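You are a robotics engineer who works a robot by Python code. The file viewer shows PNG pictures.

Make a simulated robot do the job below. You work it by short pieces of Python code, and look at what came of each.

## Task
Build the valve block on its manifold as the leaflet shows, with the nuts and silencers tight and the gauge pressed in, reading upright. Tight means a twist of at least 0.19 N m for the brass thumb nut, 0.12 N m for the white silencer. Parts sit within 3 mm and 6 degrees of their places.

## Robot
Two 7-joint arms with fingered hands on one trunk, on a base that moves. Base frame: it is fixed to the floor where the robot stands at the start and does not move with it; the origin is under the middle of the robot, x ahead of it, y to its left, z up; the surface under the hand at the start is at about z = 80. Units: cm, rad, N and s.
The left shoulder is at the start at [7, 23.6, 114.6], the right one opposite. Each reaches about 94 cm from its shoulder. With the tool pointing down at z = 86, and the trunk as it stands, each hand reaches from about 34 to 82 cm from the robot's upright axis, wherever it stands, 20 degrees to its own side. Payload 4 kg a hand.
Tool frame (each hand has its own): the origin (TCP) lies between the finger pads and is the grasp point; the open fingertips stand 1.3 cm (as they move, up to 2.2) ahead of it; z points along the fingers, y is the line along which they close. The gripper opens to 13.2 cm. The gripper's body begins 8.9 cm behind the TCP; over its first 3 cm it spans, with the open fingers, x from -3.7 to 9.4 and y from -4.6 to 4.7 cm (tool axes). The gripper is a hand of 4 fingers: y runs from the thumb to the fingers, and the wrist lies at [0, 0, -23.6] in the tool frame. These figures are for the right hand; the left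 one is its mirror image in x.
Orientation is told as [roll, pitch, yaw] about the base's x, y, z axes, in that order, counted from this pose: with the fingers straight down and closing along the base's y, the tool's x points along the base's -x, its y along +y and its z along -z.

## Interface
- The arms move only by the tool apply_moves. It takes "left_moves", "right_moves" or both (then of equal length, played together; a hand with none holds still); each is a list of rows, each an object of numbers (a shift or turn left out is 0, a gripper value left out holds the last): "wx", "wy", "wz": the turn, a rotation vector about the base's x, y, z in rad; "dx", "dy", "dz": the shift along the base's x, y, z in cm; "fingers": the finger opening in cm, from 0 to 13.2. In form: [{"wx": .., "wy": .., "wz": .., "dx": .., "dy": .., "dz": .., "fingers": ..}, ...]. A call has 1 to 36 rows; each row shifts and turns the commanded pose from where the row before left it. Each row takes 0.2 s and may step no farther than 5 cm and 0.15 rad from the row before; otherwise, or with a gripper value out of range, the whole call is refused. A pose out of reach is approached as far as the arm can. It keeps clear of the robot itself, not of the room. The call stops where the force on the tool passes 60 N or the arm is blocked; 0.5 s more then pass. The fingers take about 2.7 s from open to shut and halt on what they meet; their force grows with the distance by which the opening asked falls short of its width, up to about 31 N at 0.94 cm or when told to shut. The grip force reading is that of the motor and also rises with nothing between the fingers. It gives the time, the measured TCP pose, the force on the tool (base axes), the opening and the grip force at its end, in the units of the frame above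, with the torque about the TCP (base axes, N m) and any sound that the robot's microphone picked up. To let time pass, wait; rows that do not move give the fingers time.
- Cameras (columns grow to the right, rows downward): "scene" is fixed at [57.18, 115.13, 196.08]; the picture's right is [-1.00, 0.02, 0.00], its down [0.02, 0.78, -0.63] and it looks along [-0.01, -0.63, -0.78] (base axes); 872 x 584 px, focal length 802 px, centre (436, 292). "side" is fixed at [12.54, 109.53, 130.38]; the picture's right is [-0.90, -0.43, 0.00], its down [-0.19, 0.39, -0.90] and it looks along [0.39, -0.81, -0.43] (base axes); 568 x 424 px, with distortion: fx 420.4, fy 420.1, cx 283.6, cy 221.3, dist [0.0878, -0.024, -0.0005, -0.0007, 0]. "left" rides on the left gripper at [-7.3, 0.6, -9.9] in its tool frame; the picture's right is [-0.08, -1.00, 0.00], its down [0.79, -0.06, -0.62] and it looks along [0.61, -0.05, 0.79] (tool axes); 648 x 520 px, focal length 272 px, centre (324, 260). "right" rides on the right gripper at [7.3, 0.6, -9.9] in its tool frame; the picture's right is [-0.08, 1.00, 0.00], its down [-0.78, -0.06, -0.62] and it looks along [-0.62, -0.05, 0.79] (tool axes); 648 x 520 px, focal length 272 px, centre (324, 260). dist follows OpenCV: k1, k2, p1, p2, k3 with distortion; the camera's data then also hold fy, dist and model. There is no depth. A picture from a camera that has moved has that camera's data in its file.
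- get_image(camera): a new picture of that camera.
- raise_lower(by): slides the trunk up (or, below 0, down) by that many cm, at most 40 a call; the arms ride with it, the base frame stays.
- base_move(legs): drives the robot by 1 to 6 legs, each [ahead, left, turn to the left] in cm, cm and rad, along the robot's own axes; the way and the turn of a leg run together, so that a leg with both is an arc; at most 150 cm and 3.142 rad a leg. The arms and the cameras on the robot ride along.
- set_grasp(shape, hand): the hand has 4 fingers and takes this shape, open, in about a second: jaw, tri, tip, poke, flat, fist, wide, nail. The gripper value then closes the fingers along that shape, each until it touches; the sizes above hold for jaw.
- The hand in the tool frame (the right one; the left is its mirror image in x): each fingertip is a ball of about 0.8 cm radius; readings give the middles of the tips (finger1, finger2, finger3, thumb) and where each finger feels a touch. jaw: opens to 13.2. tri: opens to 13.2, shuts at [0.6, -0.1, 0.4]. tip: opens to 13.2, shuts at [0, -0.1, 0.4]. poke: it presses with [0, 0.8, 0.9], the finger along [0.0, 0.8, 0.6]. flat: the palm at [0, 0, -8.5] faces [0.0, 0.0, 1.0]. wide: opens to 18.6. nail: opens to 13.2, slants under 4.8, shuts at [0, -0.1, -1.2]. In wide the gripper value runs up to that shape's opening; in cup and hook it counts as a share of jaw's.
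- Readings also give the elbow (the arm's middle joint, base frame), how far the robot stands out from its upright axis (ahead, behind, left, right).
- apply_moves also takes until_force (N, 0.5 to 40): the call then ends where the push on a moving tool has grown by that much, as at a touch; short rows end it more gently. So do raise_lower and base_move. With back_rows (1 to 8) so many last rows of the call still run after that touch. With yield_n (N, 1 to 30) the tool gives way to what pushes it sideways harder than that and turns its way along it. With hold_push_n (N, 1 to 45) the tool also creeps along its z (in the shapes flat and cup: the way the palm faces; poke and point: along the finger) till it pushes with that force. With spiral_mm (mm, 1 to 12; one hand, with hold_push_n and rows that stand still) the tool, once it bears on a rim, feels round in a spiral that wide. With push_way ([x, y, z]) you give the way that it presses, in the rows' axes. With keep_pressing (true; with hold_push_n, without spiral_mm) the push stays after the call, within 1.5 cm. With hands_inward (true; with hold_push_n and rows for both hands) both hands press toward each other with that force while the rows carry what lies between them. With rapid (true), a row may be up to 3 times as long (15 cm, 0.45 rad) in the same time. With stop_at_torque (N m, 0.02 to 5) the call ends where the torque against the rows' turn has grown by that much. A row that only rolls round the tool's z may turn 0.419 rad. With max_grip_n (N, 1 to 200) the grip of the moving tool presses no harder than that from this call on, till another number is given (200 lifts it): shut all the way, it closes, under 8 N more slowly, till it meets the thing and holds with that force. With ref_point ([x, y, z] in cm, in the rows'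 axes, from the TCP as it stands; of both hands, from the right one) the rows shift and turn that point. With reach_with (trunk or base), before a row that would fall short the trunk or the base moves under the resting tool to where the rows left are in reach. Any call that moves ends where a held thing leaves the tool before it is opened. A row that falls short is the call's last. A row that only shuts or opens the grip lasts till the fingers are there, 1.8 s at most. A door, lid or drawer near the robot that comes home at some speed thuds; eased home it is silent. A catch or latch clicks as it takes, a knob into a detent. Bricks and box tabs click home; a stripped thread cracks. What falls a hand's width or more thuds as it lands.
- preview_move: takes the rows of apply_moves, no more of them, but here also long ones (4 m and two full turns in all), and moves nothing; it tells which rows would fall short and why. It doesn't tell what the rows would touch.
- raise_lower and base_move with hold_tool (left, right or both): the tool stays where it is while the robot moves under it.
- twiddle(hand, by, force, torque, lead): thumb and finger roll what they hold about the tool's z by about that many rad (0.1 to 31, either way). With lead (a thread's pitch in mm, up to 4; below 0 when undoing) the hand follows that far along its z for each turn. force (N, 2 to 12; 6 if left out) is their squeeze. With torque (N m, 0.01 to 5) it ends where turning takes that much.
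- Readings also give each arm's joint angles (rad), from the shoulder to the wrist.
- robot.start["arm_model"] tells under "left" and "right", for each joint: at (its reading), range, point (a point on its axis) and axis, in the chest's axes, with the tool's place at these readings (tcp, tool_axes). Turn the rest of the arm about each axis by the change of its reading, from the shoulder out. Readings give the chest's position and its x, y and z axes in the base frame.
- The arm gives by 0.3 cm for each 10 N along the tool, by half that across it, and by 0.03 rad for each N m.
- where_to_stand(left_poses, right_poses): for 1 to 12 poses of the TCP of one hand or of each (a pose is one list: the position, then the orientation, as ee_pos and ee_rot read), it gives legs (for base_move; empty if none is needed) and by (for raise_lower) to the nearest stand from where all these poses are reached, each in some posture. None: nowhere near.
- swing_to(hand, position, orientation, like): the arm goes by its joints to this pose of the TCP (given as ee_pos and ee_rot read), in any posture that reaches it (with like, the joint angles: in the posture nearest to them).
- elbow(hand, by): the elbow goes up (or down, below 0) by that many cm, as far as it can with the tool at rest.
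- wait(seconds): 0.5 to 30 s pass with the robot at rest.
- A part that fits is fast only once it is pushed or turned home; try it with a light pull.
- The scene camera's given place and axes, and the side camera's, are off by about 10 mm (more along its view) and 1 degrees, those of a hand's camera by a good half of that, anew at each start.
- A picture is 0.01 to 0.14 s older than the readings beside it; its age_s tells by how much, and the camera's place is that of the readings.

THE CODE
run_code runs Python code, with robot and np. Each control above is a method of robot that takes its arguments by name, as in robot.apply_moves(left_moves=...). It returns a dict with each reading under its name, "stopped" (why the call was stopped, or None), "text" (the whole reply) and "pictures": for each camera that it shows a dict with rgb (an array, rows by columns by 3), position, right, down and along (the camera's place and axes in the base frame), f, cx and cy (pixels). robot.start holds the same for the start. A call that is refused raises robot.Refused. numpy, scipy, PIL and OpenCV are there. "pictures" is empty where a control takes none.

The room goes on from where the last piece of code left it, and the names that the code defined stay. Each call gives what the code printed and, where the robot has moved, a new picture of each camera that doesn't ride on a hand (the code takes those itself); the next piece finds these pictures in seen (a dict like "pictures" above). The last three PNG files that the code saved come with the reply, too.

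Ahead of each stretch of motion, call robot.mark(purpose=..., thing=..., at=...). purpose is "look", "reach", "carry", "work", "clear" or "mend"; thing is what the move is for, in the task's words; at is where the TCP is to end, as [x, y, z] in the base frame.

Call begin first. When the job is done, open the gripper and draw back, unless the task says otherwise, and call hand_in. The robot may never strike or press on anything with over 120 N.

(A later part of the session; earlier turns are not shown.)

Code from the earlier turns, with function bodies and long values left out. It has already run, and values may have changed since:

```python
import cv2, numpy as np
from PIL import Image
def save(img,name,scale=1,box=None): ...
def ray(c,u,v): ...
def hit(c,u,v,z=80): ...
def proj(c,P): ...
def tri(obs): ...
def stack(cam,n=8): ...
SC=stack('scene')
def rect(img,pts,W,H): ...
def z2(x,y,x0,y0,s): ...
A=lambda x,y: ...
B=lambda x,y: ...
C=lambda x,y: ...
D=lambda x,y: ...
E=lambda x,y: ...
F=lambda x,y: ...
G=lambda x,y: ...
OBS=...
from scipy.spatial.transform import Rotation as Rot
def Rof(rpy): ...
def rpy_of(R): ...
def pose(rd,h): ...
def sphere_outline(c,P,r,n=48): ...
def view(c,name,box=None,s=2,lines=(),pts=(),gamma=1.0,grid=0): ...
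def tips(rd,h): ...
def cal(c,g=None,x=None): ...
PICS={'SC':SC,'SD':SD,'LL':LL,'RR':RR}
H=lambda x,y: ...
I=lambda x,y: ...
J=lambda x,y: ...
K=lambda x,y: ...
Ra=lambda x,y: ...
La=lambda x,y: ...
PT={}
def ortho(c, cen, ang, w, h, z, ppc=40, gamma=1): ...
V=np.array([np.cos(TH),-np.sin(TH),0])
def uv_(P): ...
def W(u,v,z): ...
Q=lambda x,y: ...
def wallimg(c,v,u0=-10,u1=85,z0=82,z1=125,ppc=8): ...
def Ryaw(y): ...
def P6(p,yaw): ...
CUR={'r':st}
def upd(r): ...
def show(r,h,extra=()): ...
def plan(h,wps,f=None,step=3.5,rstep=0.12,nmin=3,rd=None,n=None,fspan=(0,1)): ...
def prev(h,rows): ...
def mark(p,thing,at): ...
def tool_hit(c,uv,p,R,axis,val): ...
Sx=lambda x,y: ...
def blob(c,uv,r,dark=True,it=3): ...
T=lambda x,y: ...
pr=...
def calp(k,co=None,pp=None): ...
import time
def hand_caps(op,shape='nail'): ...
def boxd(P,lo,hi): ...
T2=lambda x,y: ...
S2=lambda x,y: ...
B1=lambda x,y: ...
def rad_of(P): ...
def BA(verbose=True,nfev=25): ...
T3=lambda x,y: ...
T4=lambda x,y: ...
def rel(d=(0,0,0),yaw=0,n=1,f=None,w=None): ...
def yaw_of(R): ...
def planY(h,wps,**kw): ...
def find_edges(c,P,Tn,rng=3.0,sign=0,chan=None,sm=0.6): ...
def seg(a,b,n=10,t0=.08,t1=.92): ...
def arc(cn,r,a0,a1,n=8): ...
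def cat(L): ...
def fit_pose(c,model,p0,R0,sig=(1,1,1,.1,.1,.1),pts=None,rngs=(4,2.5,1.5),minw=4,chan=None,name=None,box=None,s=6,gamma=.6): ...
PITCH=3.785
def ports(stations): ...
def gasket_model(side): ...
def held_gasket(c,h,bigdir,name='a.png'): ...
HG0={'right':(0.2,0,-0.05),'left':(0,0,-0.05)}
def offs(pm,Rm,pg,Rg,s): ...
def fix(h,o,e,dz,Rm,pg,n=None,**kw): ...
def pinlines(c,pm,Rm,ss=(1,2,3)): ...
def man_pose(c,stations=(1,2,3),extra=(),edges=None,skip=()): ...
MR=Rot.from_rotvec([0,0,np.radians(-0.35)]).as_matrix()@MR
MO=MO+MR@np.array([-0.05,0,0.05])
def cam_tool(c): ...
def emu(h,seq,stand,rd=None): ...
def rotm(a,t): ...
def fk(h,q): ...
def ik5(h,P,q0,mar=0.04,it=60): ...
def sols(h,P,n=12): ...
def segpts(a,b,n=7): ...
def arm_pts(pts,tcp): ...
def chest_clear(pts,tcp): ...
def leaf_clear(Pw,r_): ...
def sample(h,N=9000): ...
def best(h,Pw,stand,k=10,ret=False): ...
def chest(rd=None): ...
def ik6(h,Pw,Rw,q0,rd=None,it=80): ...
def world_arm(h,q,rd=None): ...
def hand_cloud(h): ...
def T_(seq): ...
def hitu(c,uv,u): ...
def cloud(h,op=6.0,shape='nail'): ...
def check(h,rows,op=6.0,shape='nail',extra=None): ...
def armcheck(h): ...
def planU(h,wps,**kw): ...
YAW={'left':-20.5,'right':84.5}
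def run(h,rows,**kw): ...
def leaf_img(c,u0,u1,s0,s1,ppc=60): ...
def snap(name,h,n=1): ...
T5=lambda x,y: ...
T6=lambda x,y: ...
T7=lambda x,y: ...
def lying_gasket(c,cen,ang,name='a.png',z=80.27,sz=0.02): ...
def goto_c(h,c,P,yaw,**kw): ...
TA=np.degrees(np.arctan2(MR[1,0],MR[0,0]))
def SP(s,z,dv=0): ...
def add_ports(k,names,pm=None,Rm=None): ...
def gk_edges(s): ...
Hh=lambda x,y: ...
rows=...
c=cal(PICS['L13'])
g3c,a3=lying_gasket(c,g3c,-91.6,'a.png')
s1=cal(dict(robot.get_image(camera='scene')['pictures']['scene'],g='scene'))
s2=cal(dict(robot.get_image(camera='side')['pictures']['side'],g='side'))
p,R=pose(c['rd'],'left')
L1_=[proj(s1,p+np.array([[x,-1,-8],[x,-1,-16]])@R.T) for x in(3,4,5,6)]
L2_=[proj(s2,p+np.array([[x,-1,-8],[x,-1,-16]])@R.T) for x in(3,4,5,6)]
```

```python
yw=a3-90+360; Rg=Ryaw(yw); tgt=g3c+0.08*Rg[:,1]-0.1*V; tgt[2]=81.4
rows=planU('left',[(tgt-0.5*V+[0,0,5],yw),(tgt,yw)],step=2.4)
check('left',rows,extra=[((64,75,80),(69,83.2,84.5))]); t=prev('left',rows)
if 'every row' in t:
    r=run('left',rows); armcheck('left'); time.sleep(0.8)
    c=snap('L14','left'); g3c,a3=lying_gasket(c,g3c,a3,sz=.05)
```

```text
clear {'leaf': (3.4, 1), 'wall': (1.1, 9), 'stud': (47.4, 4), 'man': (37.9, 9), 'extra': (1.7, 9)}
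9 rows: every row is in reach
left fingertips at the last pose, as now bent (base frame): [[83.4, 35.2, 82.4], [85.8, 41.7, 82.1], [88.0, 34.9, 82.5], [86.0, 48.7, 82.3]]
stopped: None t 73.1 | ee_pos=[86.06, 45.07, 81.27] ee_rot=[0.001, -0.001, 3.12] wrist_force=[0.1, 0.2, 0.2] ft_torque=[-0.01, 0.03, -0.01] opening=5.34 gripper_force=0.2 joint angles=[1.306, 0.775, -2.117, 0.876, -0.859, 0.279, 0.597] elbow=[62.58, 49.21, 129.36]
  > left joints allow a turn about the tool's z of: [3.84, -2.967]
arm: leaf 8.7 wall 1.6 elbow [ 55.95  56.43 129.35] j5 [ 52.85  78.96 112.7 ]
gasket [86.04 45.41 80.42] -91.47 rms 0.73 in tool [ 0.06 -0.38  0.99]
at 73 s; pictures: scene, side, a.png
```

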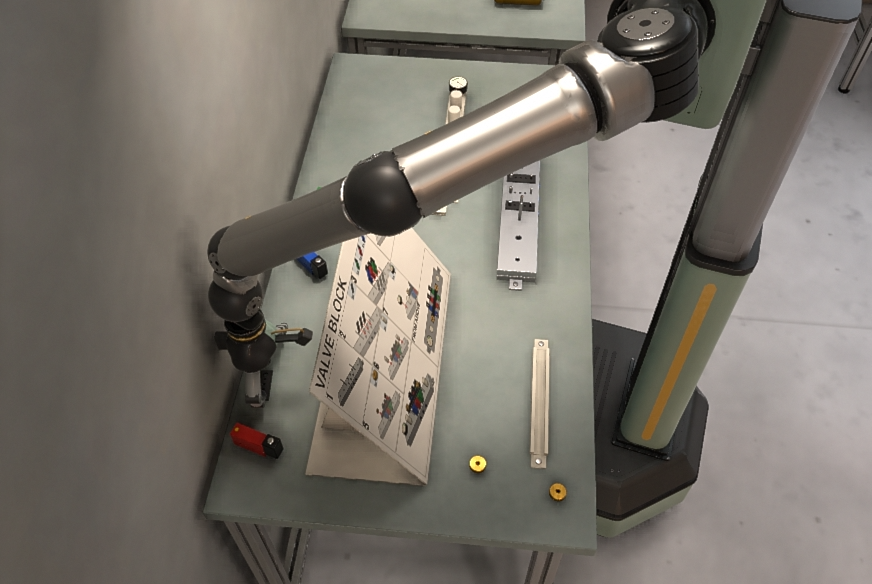

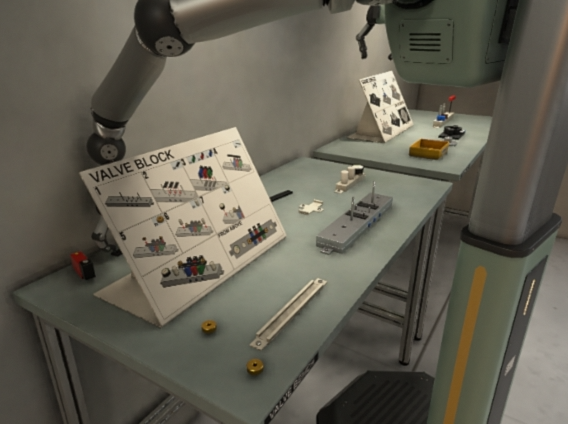

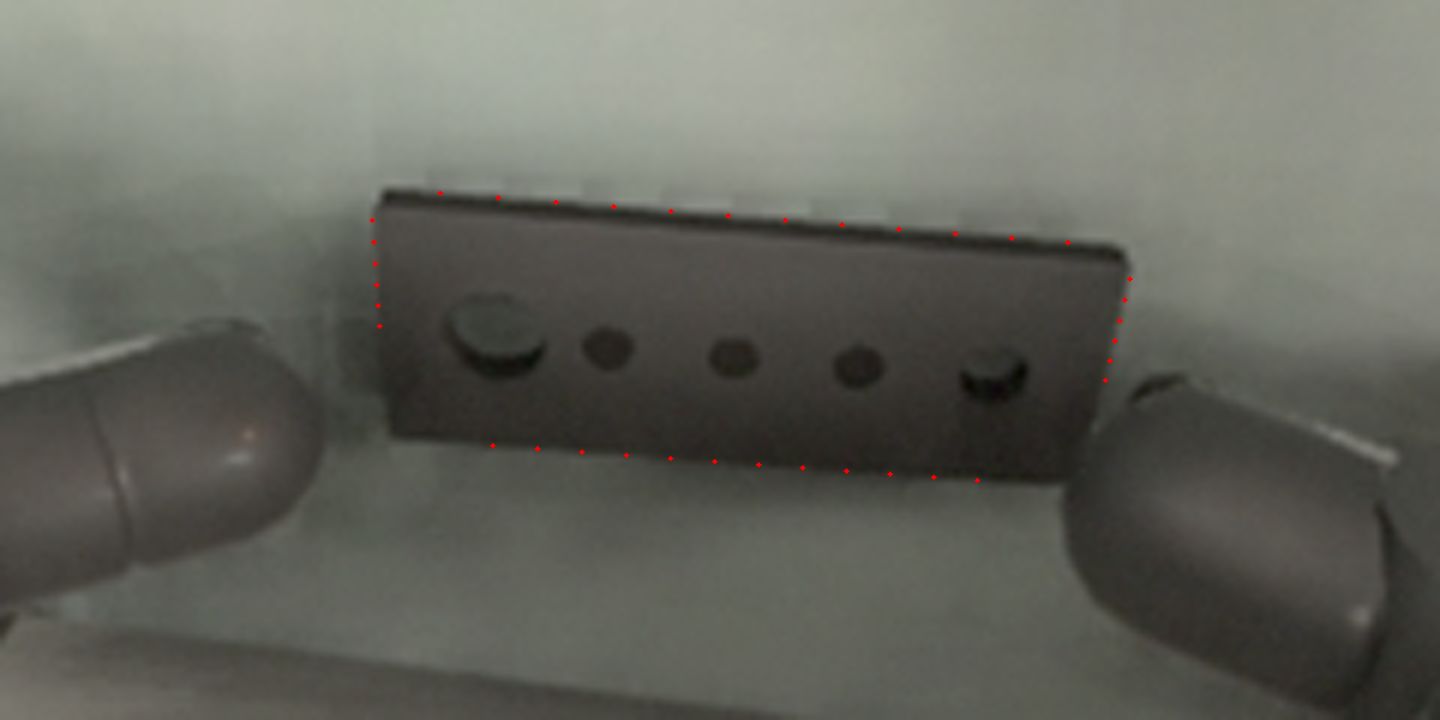

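```python
p,R=pose(CUR['r'],'left'); sh=-0.32*R[:,1]
r=run('left',rel((sh[0],sh[1],-0.6),n=2)+rel((0,0,-1.2),n=8),until_force=4)
c=snap('L15','left'); view(c,'b.png',(200,195,440,320),6,gamma=.6)
z_=r['left_ee_pos'][2]; tch=r.get('left_touch'); print(tch)
if z_<80.42:
    r=run('left',rel(n=2),hold_push_n=5)
    r=run('left',rel(n=3,f=4.5),hold_push_n=5,max_grip_n=6); print(r['left_fingertips'])
    if r['left_gripper_force']>3 and r['left_opening']>4.8:
        mark('carry','gasket',SP(2,83.3))
        r=run('left',rel((0,0,0.4))+rel((-0.3,0,3.2),n=4))
        c=snap('L16','left'); view(c,'a.png',(200,195,440,320),6,gamma=.6)
```

```text
stopped: stopped in row 9 (left hand): the force on the tool changed by as much as was asked; the commanded pose now lies on the row's line, as far along as the tool got t 75.3 | ee_pos=[86.03, 45.55, 80.03] ee_rot=[0.001, -0.001, 3.12] wrist_force=[-0.1, 0.3, 0.5] ft_torque=[-0.02, -0.01, 0.04] opening=5.28 gripper_force=0.0 joint angles=[1.272, 0.756, -2.115, 0.831, -0.838, 0.295, 0.586] elbow=[62.4, 48.89, 128.47]
  > left_touch: [-, [0.01, 3.0, -0.23], -, -]
  > left joints allow a turn about the tool's z of: [3.84, -6.283]
  > stopped in row 9 (left hand): the force on the tool changed by as much as was asked; the commanded pose now lies on the row's line, as far along as the tool got
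[None, [0.01, 3.0, -0.23], None, None]
stopped: None t 75.8 | ee_pos=[86.02, 45.54, 80.0] ee_rot=[0.001, 0.001, 3.12] wrist_force=[0.3, -0.3, 4.2] ft_torque=[0.04, 0.0, -0.03] opening=5.28 gripper_force=0.1 joint angles=[1.271, 0.756, -2.114, 0.829, -0.836, 0.295, 0.586] elbow=[62.14, 48.68, 128.38]
  > left_touch: [-, [-0.07, 3.08, 0.01], -, [-0.07, -3.22, 0.1]]
  > left joints allow a turn about the tool's z of: [3.84, -6.283]
stopped: None t 77.1 | ee_pos=[86.04, 45.28, 80.11] ee_rot=[0.007, 0.003, 3.12] wrist_force=[-0.9, -0.1, 7.1] ft_torque=[-0.34, -0.02, 0.0] opening=5.13 gripper_force=4.8 joint angles=[1.267, 0.756, -2.112, 0.824, -0.833, 0.302, 0.585] elbow=[62.45, 48.74, 128.49]
  > left_touch: [[-2.25, 9.33, 0.2], [0.03, 2.88, -0.32], [2.3, 9.4, 0.21], [0.02, -2.91, -0.27]]
  > left joints allow a turn about the tool's z of: [3.84, -6.283]
[[-2.29, 9.33, -0.53], [-0.02, 3.21, -0.77], [2.24, 9.33, -0.5], [0.06, -3.47, -1.02]]
stopped: None t 78.5 | ee_pos=[85.68, 45.53, 83.54] ee_rot=[-0.002, 0.004, 3.119] wrist_force=[-1.2, 0.0, -0.9] ft_torque=[0.02, -0.03, -0.02] opening=5.1 gripper_force=5.4 joint angles=[1.354, 0.836, -2.094, 0.967, -0.904, 0.236, 0.59] elbow=[61.74, 51.07, 131.32]
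  > left_touch: [-, [-0.01, 2.92, -0.13], -, [-0.01, -2.84, -0.1]]
  > left joints allow a turn about the tool's z of: [3.84, -2.793]
at 79 s; pictures: scene, side, b.png, a.png
```

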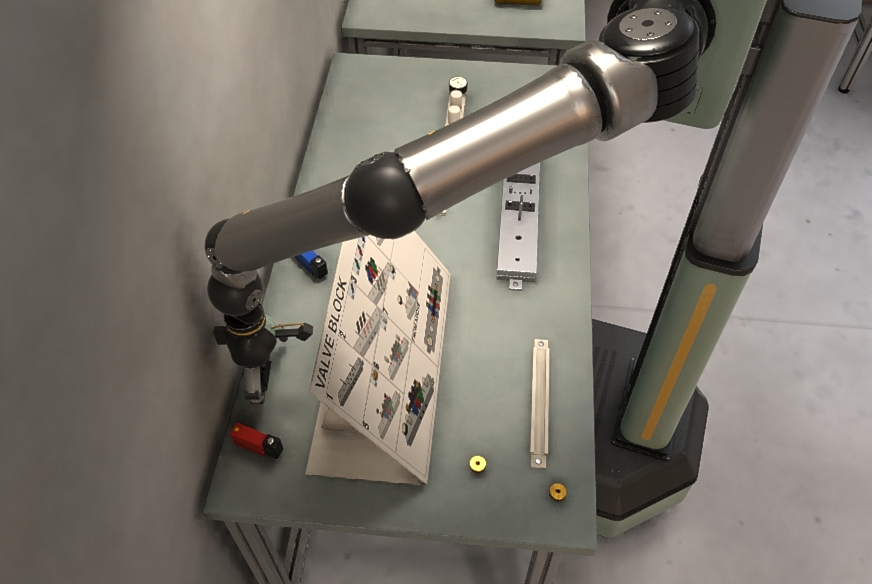

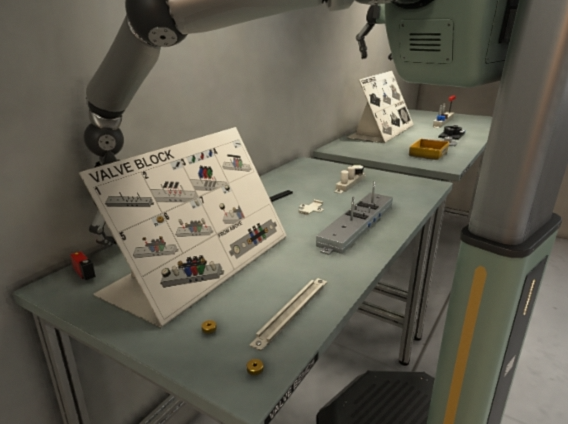

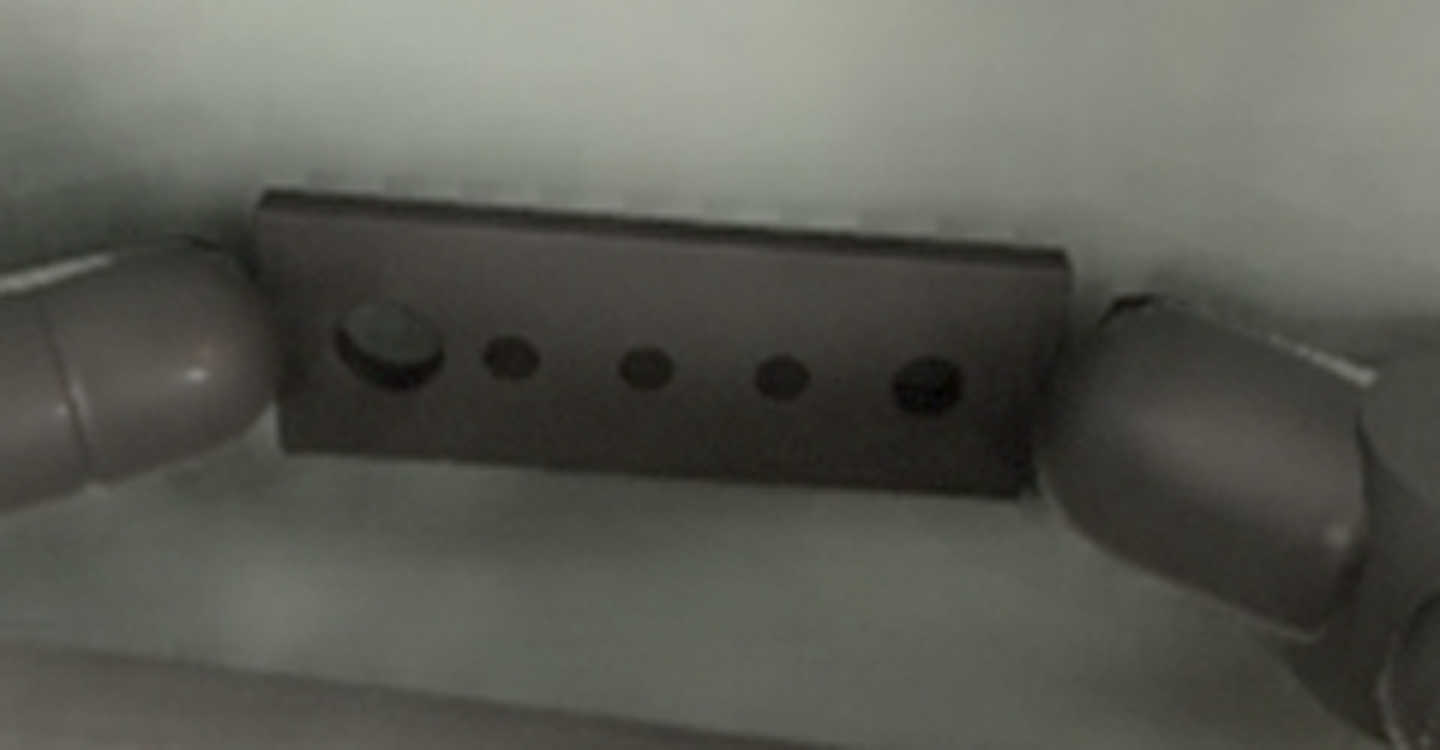

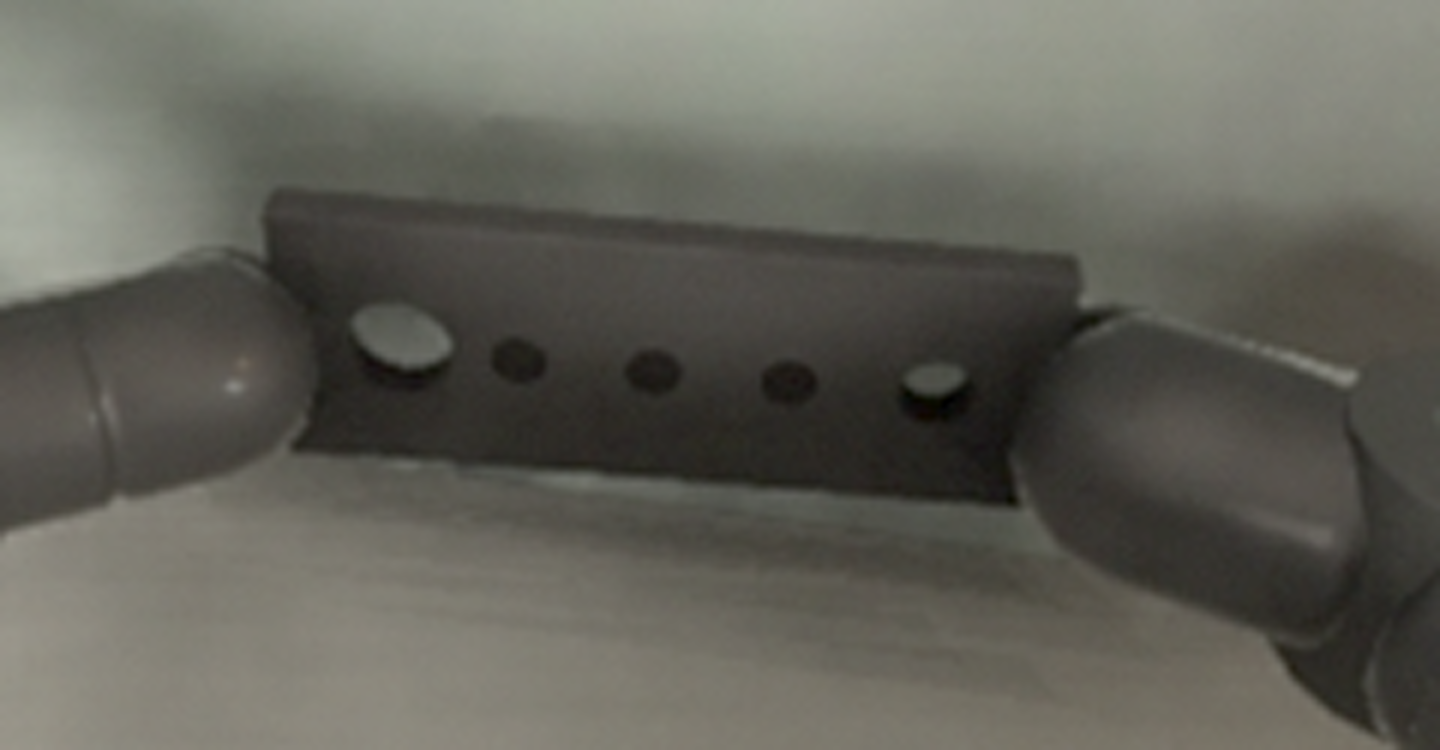

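```python
print(YAW)
rows=planU('left',[(W(54.5,78.5,97),175),(W(42,76.5,106),135),(W(27,74,108),85),(W(14,63,103),15),(W(9,48,96),-55),(SP(2,90.5),TA-90)],step=3.8,rstep=0.145)
check('left',rows); print(len(rows)); t=prev('left',rows)
def merged(rows,k=2):
    out=[]
    for i in range(0,len(rows),k): out.append({kk:sum(w.get(kk,0) for w in rows[i:i+k]) for kk in('dx','dy','dz','wz')})
    return out
t=prev('left',merged(rows))
if 'every row' in t:
    n=len(rows); r=run('left',rows); print(r['left_fingertips'])
    c=snap('L17','left'); view(c,'b.png',None,2,pinlines(c,MO,MR),gamma=.8)
    HG0['left']=(0.2,0.0,-.15)
    pm,Rm=man_pose(c,(2,)); pg,Rg=held_gasket(c,'left',1); o,e=offs(pm,Rm,pg,Rg,2)
```

```text
{'left': np.float64(178.70599466692872), 'right': 84.5}
clear {'leaf': (1.1, 11), 'wall': (1.3, 1), 'stud': (6.2, 36), 'man': (7.8, 39)}
39
39 rows: every row is in reach
left fingertips at the last pose, as now bent (base frame): [[50.7, 2.6, 92.2], [45.8, 4.2, 93.5], [50.0, 7.2, 92.2], [39.3, 3.2, 93.7]]
20 rows: every row is in reach
left fingertips at the last pose, as now bent (base frame): [[46.6, 1.2, 90.0], [42.4, 4.0, 91.3], [47.2, 5.7, 90.0], [35.8, 4.9, 91.5]]
stopped: None t 87.9 | ee_pos=[38.97, 4.36, 90.52] ee_rot=[-0.006, 0.006, -1.694] wrist_force=[-0.5, 0.6, 0.0] ft_torque=[-0.02, 0.01, 0.01] opening=5.14 gripper_force=5.9 joint angles=[1.599, -0.176, -2.152, 2.046, -1.026, -0.225, -2.328] elbow=[59.49, 17.1, 136.73]
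  > left_touch: [-, [-0.05, 2.9, 0.0], -, [-0.07, -3.01, -0.19]]
  > left joints allow a turn about the tool's z of: [0.698, -5.411]
[[-2.33, 7.71, 0.33], [-0.02, 3.18, -0.79], [2.19, 7.78, 0.37], [0.0, -3.44, -1.12]]
manifold fit 3 rms 0.42 shift [ 0.04 -0.21  0.03] rot deg [ 0.   -0.    0.02]
gasket rms 0.5 in tool [ 0.19 -0.01 -0.17]
offset v,u,z [-0.25  0.24  7.89] rot deg (v,u,z) [ 1.97  1.84 -0.08]
at 88 s; pictures: scene, side, b.png, a.png
```

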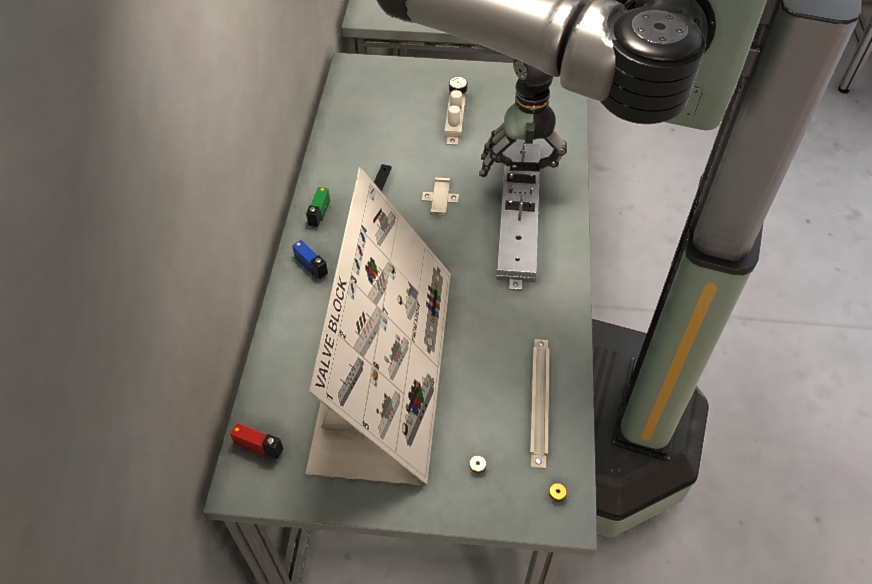

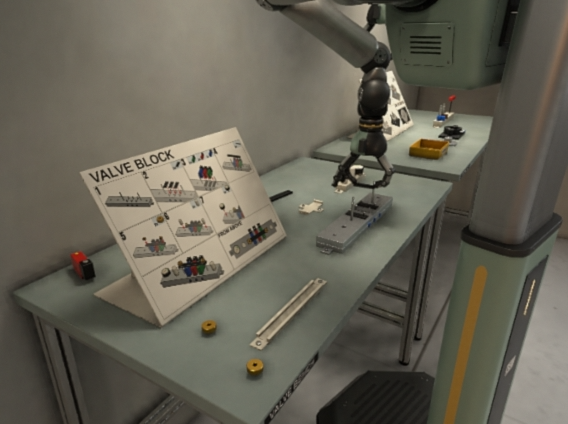

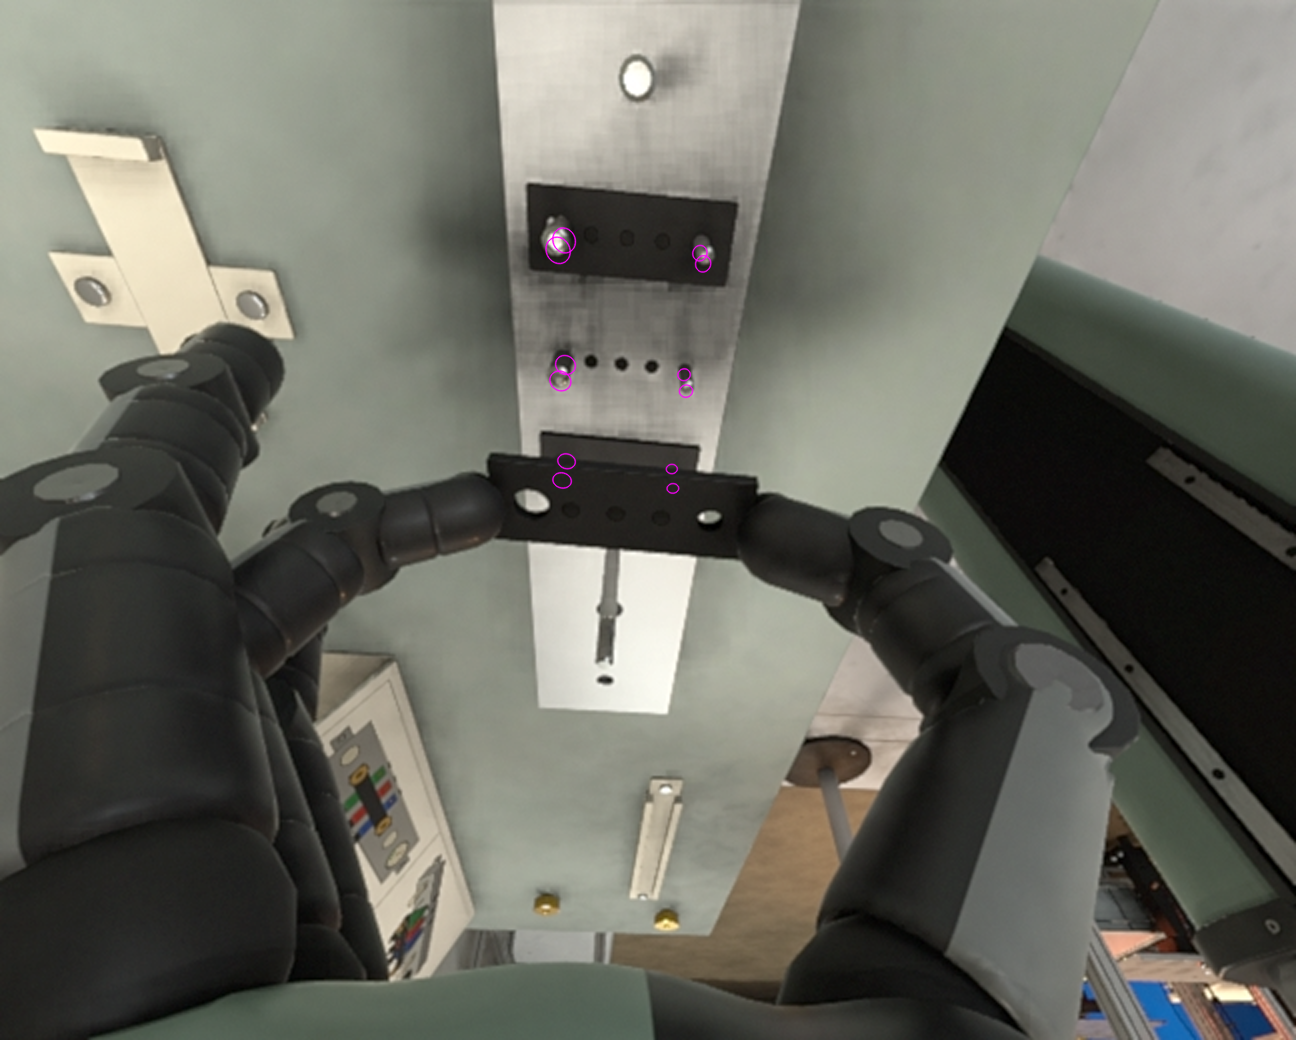

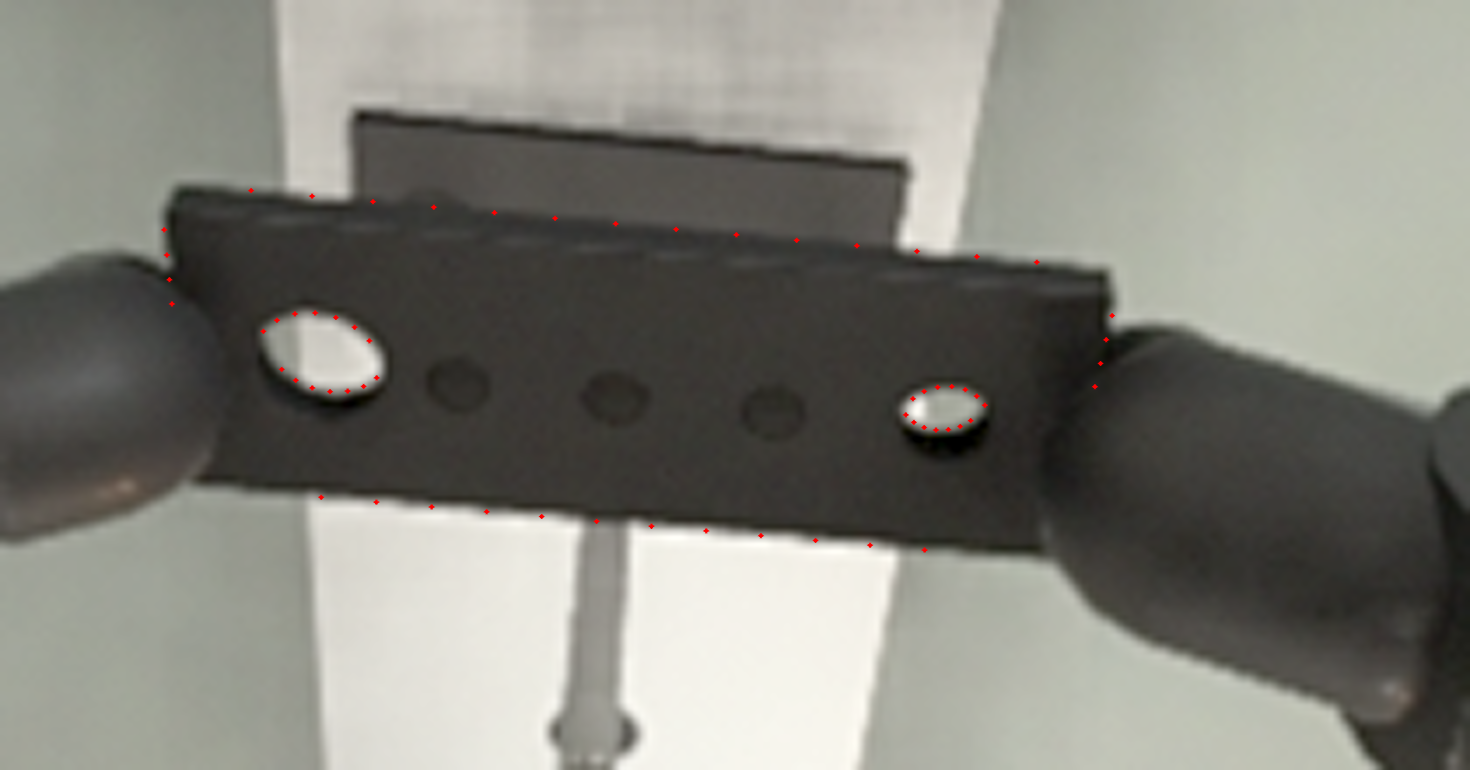

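```python
add_ports('L17',['p2f','p2c','p2n'],pm,Rm)
OBS['stud2top']['L17']=blob(PICS['L17'],G(637,78),8.5,dark=False); OBS['gaugehole']['L17']=blob(PICS['L17'],G(605,680),6)
OBS['cr_screw_far']['L17']=G(93,291); OBS['cr_screw_near']['L17']=G(252,304); OBS['mancorner_far']['L17']=G(539,708); OBS['mancorner_near']['L17']=G(667,714); OBS['ch_screw1']['L17']=G(666,790)
def repatch(fn,old,new):
    code=fn.__code__; cs=list(code.co_consts)
    inner=[k for k in cs if hasattr(k,'co_consts') and old in k.co_consts]
    for k in inner: cs[cs.index(k)]=k.replace(co_consts=tuple(new if (isinstance(v,float) and v==old) else v for v in k.co_consts))
    fn.__code__=code.replace(co_consts=tuple(cs)); return len(inner)
print(repatch(BA,0.025,0.09))
BA()
ctr=(PT['stud1top']+PT['stud2top'])/2; d=PT['p1c']-PT['p3c']+PT['gaugehole']-PT['silhole2']; TA=-np.degrees(np.arctan2(d[0],d[1])); MR=Rot.from_rotvec([0,0,np.radians(TA)]).as_matrix()
MO=np.mean([PT[k] for k in pr],0)-0.09*MR[:,0]; print(TA,MO)
MP={k:MR.T@(PT[k]-MO) for k in ['stud1top','stud2top','gaugehole','silhole1','silhole2','pin1n','pin2n','mancorner_far','mancorner_near','p1c','p3c']}; print(MP)
c=cal(PICS['L17']); pm,Rm=man_pose(c,(2,),extra=[(MP['stud2top'],OBS['stud2top']['L17']),(MP['gaugehole'],OBS['gaugehole']['L17'])]); pg,Rg=held_gasket(c,'left',1,None); o,e=offs(pm,Rm,pg,Rg,2)
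r=run('left',fix('left',o,e,-(o[2]-3.0),Rm,pg,step=2.0))
c=snap('L18','left'); view(c,'b.png',(190,0,460,320),4,pinlines(c,pm,Rm),gamma=1)
pg,Rg=held_gasket(c,'left',1)
```

```text
1
cost 73.6
scene [-1.04 -0.61 -1.55] [-1.53 -0.15  0.31]
side [-0.67  0.47  0.4 ] [0.37 0.4  0.22]
left [0.62 0.28 0.27] [ 0.65 -0.09 -0.45]
right [ 0.41 -0.21  0.4 ] [-0.22  0.35 -0.08]
{'tab': 80.0, 'scr': 80.43, 'man': 82.97, 'vy': 83.77, 'vs': 84.61, 'nut': 81.44, 'sil': 85.84, 'stud': 89.48, 'lt': 106.54, 'pin': 84.31, 'gk': 80.23}
big {}
pp {'R12': [0.0, 0.4, 0.2, 0.4, -0.0, 0.1], 'L3': [-1.0, -0.9, -0.3, -0.1, 0.2, -0.1], 'L8': [0.7, 1.7, 0.7, 0.2, -0.5, -0.6], 'L17': [-0.0, 1.2, -1.6, -0.6, 0.4, 0.6]}
-7.10470720607365 [39.25  4.38 82.98]
{'stud1top': array([0.01, 7.2 , 6.51]), 'stud2top': array([-0.03, -7.17,  6.5 ]), 'gaugehole': array([ 0.  , 17.14, -0.  ]), 'silhole1': array([ 0.  , 11.76, -0.  ]), 'silhole2': array([  0.02, -11.75,   0.  ]), 'pin1n': array([-2.  ,  3.81,  1.33]), 'pin2n': array([-2.01, -0.01,  1.33]), 'mancorner_far': array([ 3.54, 19.91,  0.  ]), 'mancorner_near': array([-3.57, 19.92,  0.  ]), 'p1c': array([ 0.1 ,  3.79, -0.  ]), 'p3c': array([ 0.08, -3.79,  0.  ])}
manifold fit 5 rms 0.12 shift [ 0.02 -0.1   0.11] rot deg [ 0.12 -0.02 -0.05]
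gasket rms 0.5 in tool [ 0.32  0.01 -0.09]
offset v,u,z [-0.23  0.36  7.69] rot deg (v,u,z) [1.65 1.96 0.01]
stopped: None t 89.5 | ee_pos=[39.46, 4.04, 85.63] ee_rot=[0.001, 0.001, -1.691] wrist_force=[-0.3, -0.7, -0.4] ft_torque=[-0.02, 0.0, -0.01] opening=5.14 gripper_force=6.4 joint angles=[1.454, -0.164, -2.204, 1.92, -1.021, -0.314, -2.44] elbow=[59.03, 17.71, 131.55]
  > left_touch: [-, [0.01, 2.91, 0.02], -, [-0.09, -2.89, -0.18]]
  > left joints allow a turn about the tool's z of: [0.698, -5.585]
gasket rms 0.53 in tool [ 0.31  0.   -0.12]
at 89 s; pictures: scene, side, b.png, a.png
```

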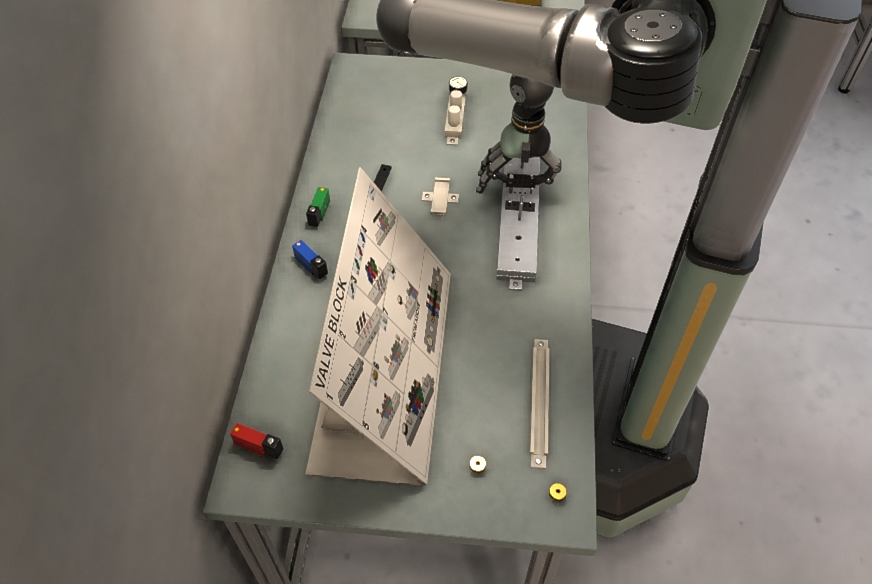

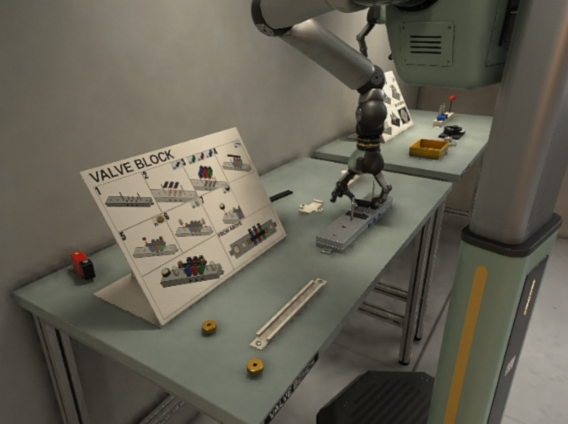

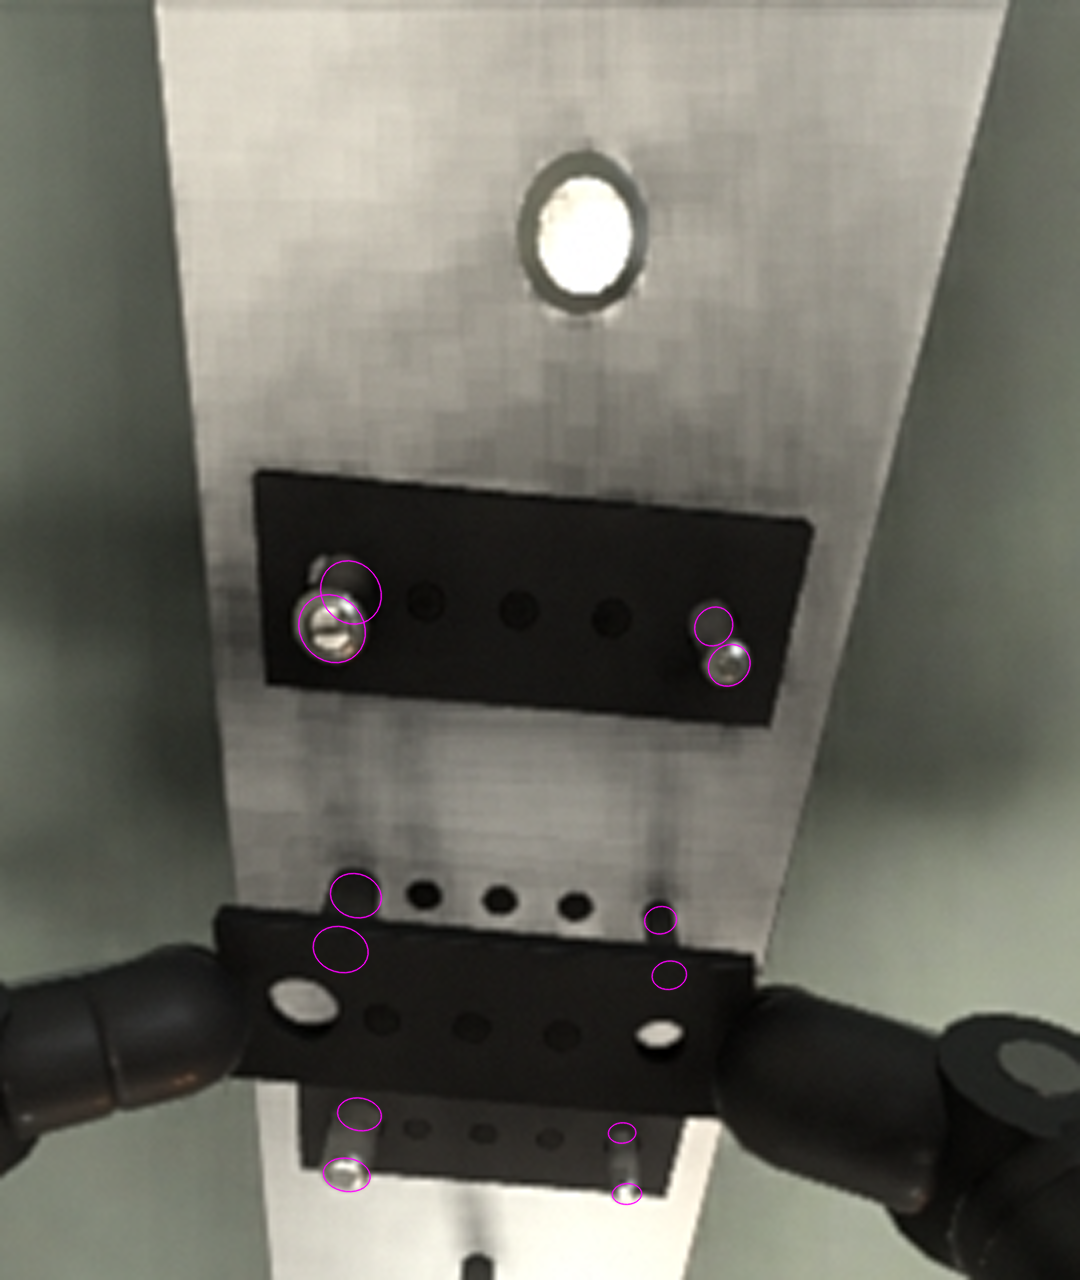

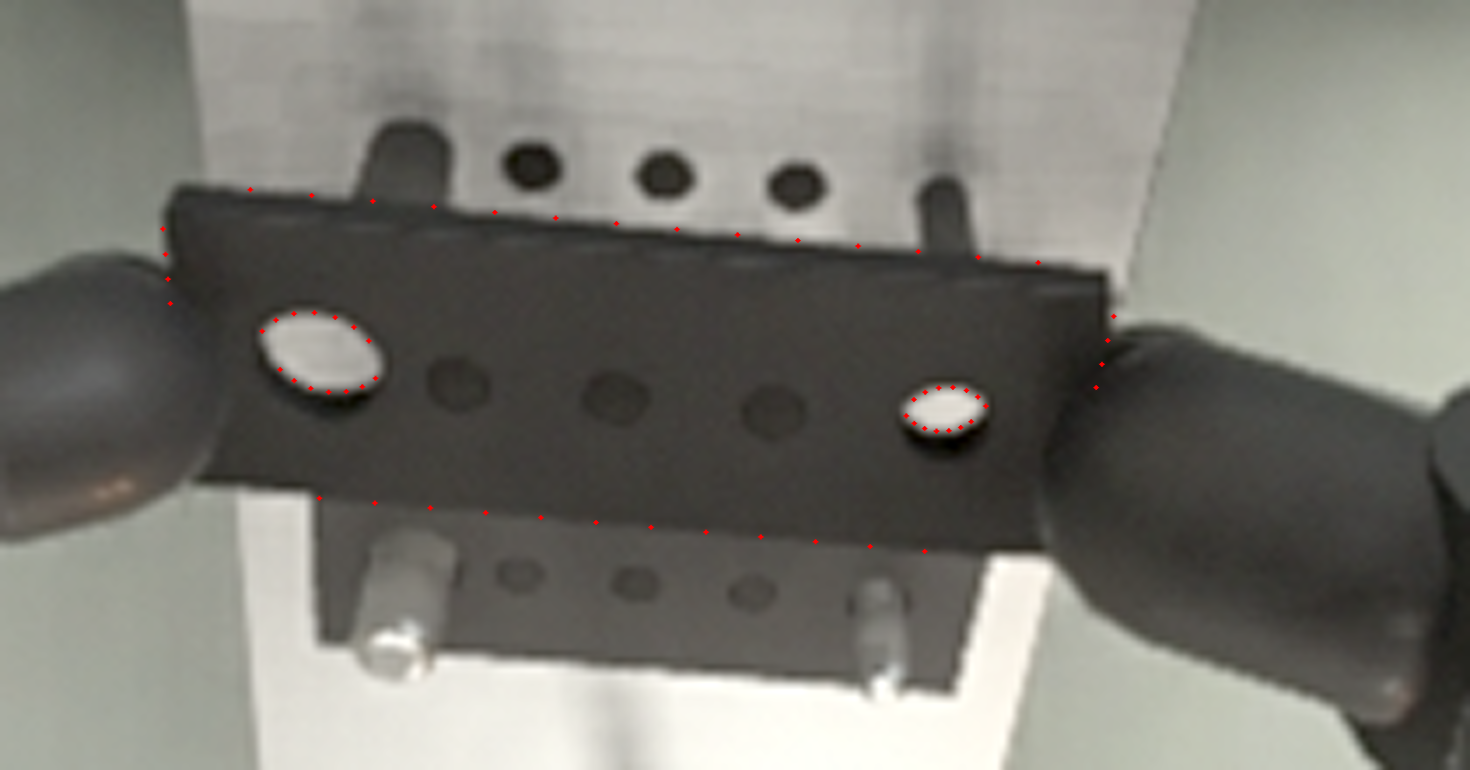

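```python
Hb=lambda x,y:z2(x,y,190,0,4)
ex=[(P,blob(c,Hh(*q),6.2)) for P,q in zip(ports((2,)),[(797,186),(665,175),(532,166)])]+[(MP['stud2top'],Hb(586,235)),(np.array([2,-PITCH,1.4]),Hb(329,628)),(np.array([-2,-PITCH,1.4]),Hb(728,665))]
pm,Rm=man_pose(c,(),extra=ex); o,e=offs(pm,Rm,pg,Rg,2)
d=Rm@np.array([-o[0],-(o[1]+0.03),0])
if np.abs(o[:2]).max()<0.3:
    r=run('left',rel(d+[0,0,-1.0],yaw=-e[2],n=3)+rel((0,0,-2.0),n=10),until_force=4)
    c=snap('L19','left'); view(c,'a.png',(220,200,430,310),7,gamma=.6)
```

```text
manifold fit 6 rms 1.09 shift [ 0.05 -0.13  0.01] rot deg [-0.03  0.03 -0.25]
offset v,u,z [ 0.2  -0.02  2.78] rot deg (v,u,z) [1.67 1.24 0.07]
stopped: stopped in row 5 (left hand): the force on the tool changed by as much as was asked; the commanded pose now lies on the row's line, as far along as the tool got t 91.0 | ee_pos=[39.1, 3.99, 84.69] ee_rot=[0.001, 0.001, -1.691] wrist_force=[1.0, 0.2, 0.1] ft_torque=[0.05, 0.0, 0.01] opening=5.12 gripper_force=6.3 joint angles=[1.395, -0.152, -2.192, 1.888, -1.049, -0.349, -2.473] elbow=[58.99, 18.38, 130.03]
  > left_touch: [-, [0.03, 2.86, -0.18], -, [0.04, -2.92, -0.2]]
  > left joints allow a turn about the tool's z of: [0.698, -5.585]
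  > stopped in row 5 (left hand): the force on the tool changed by as much as was asked; the commanded pose now lies on the row's line, as far along as the tool got
at 91 s; pictures: scene, side, a.png
```

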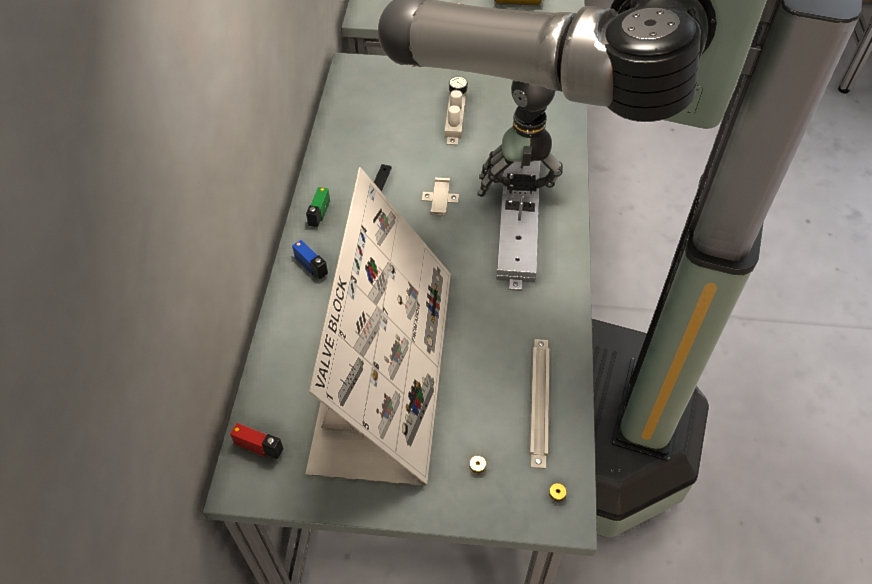

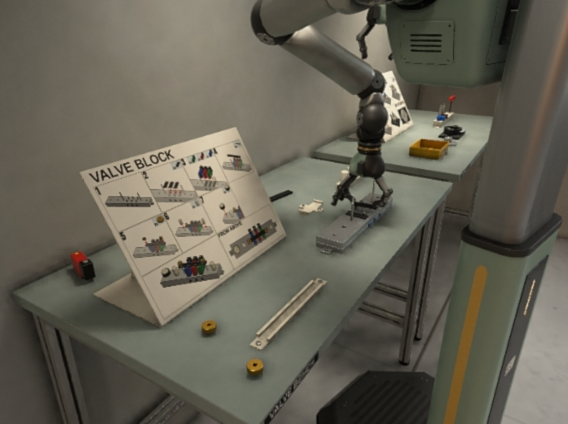

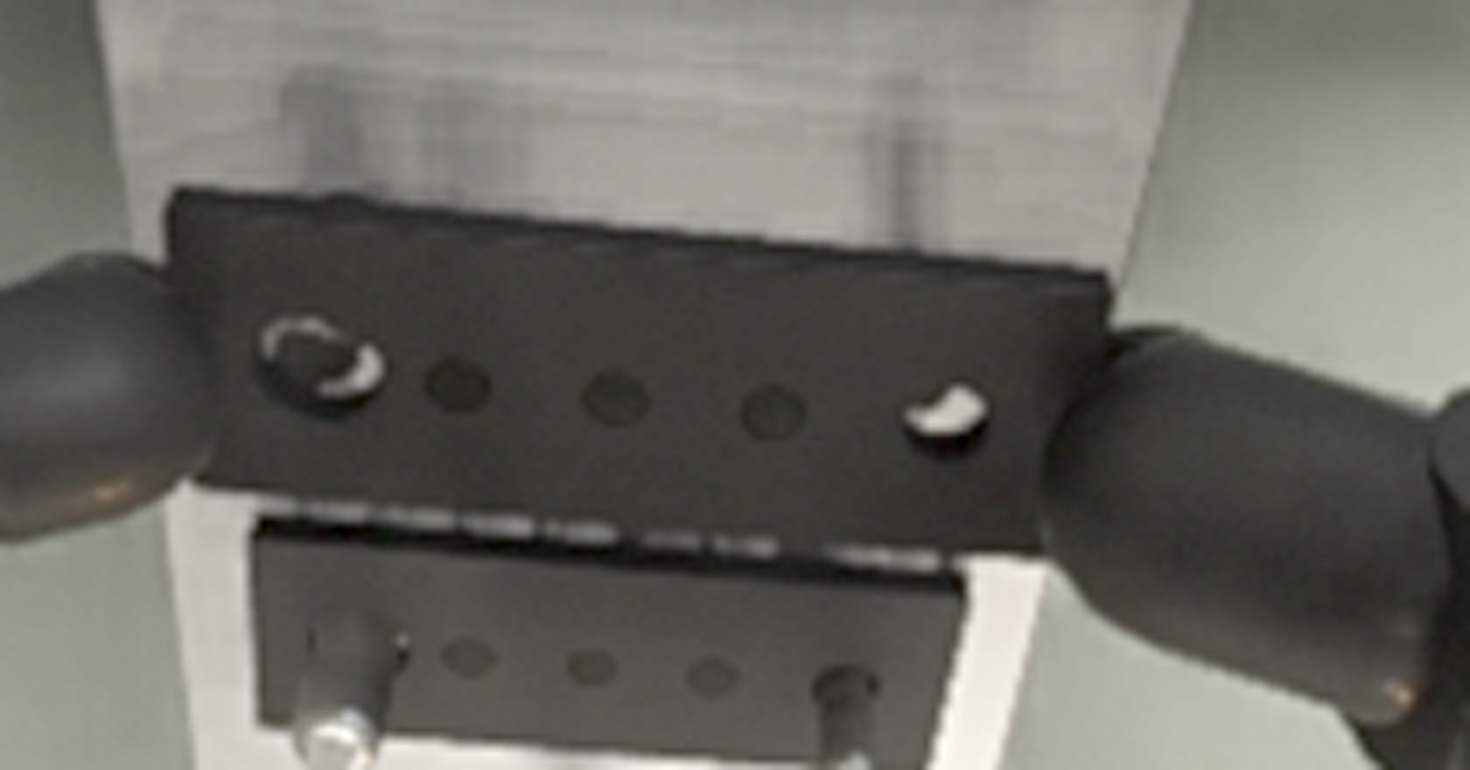

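```python
view(c,'b.png',(190,0,460,320),4,pinlines(c,pm,Rm),gamma=1)
st_=blob(c,proj(c,pm+Rm@MP['stud2top']),19,dark=False,it=8); print(st_)
```

```text
(np.float64(315.5067980943581), np.float64(64.81269314585734))
at 91 s; pictures: b.png
```

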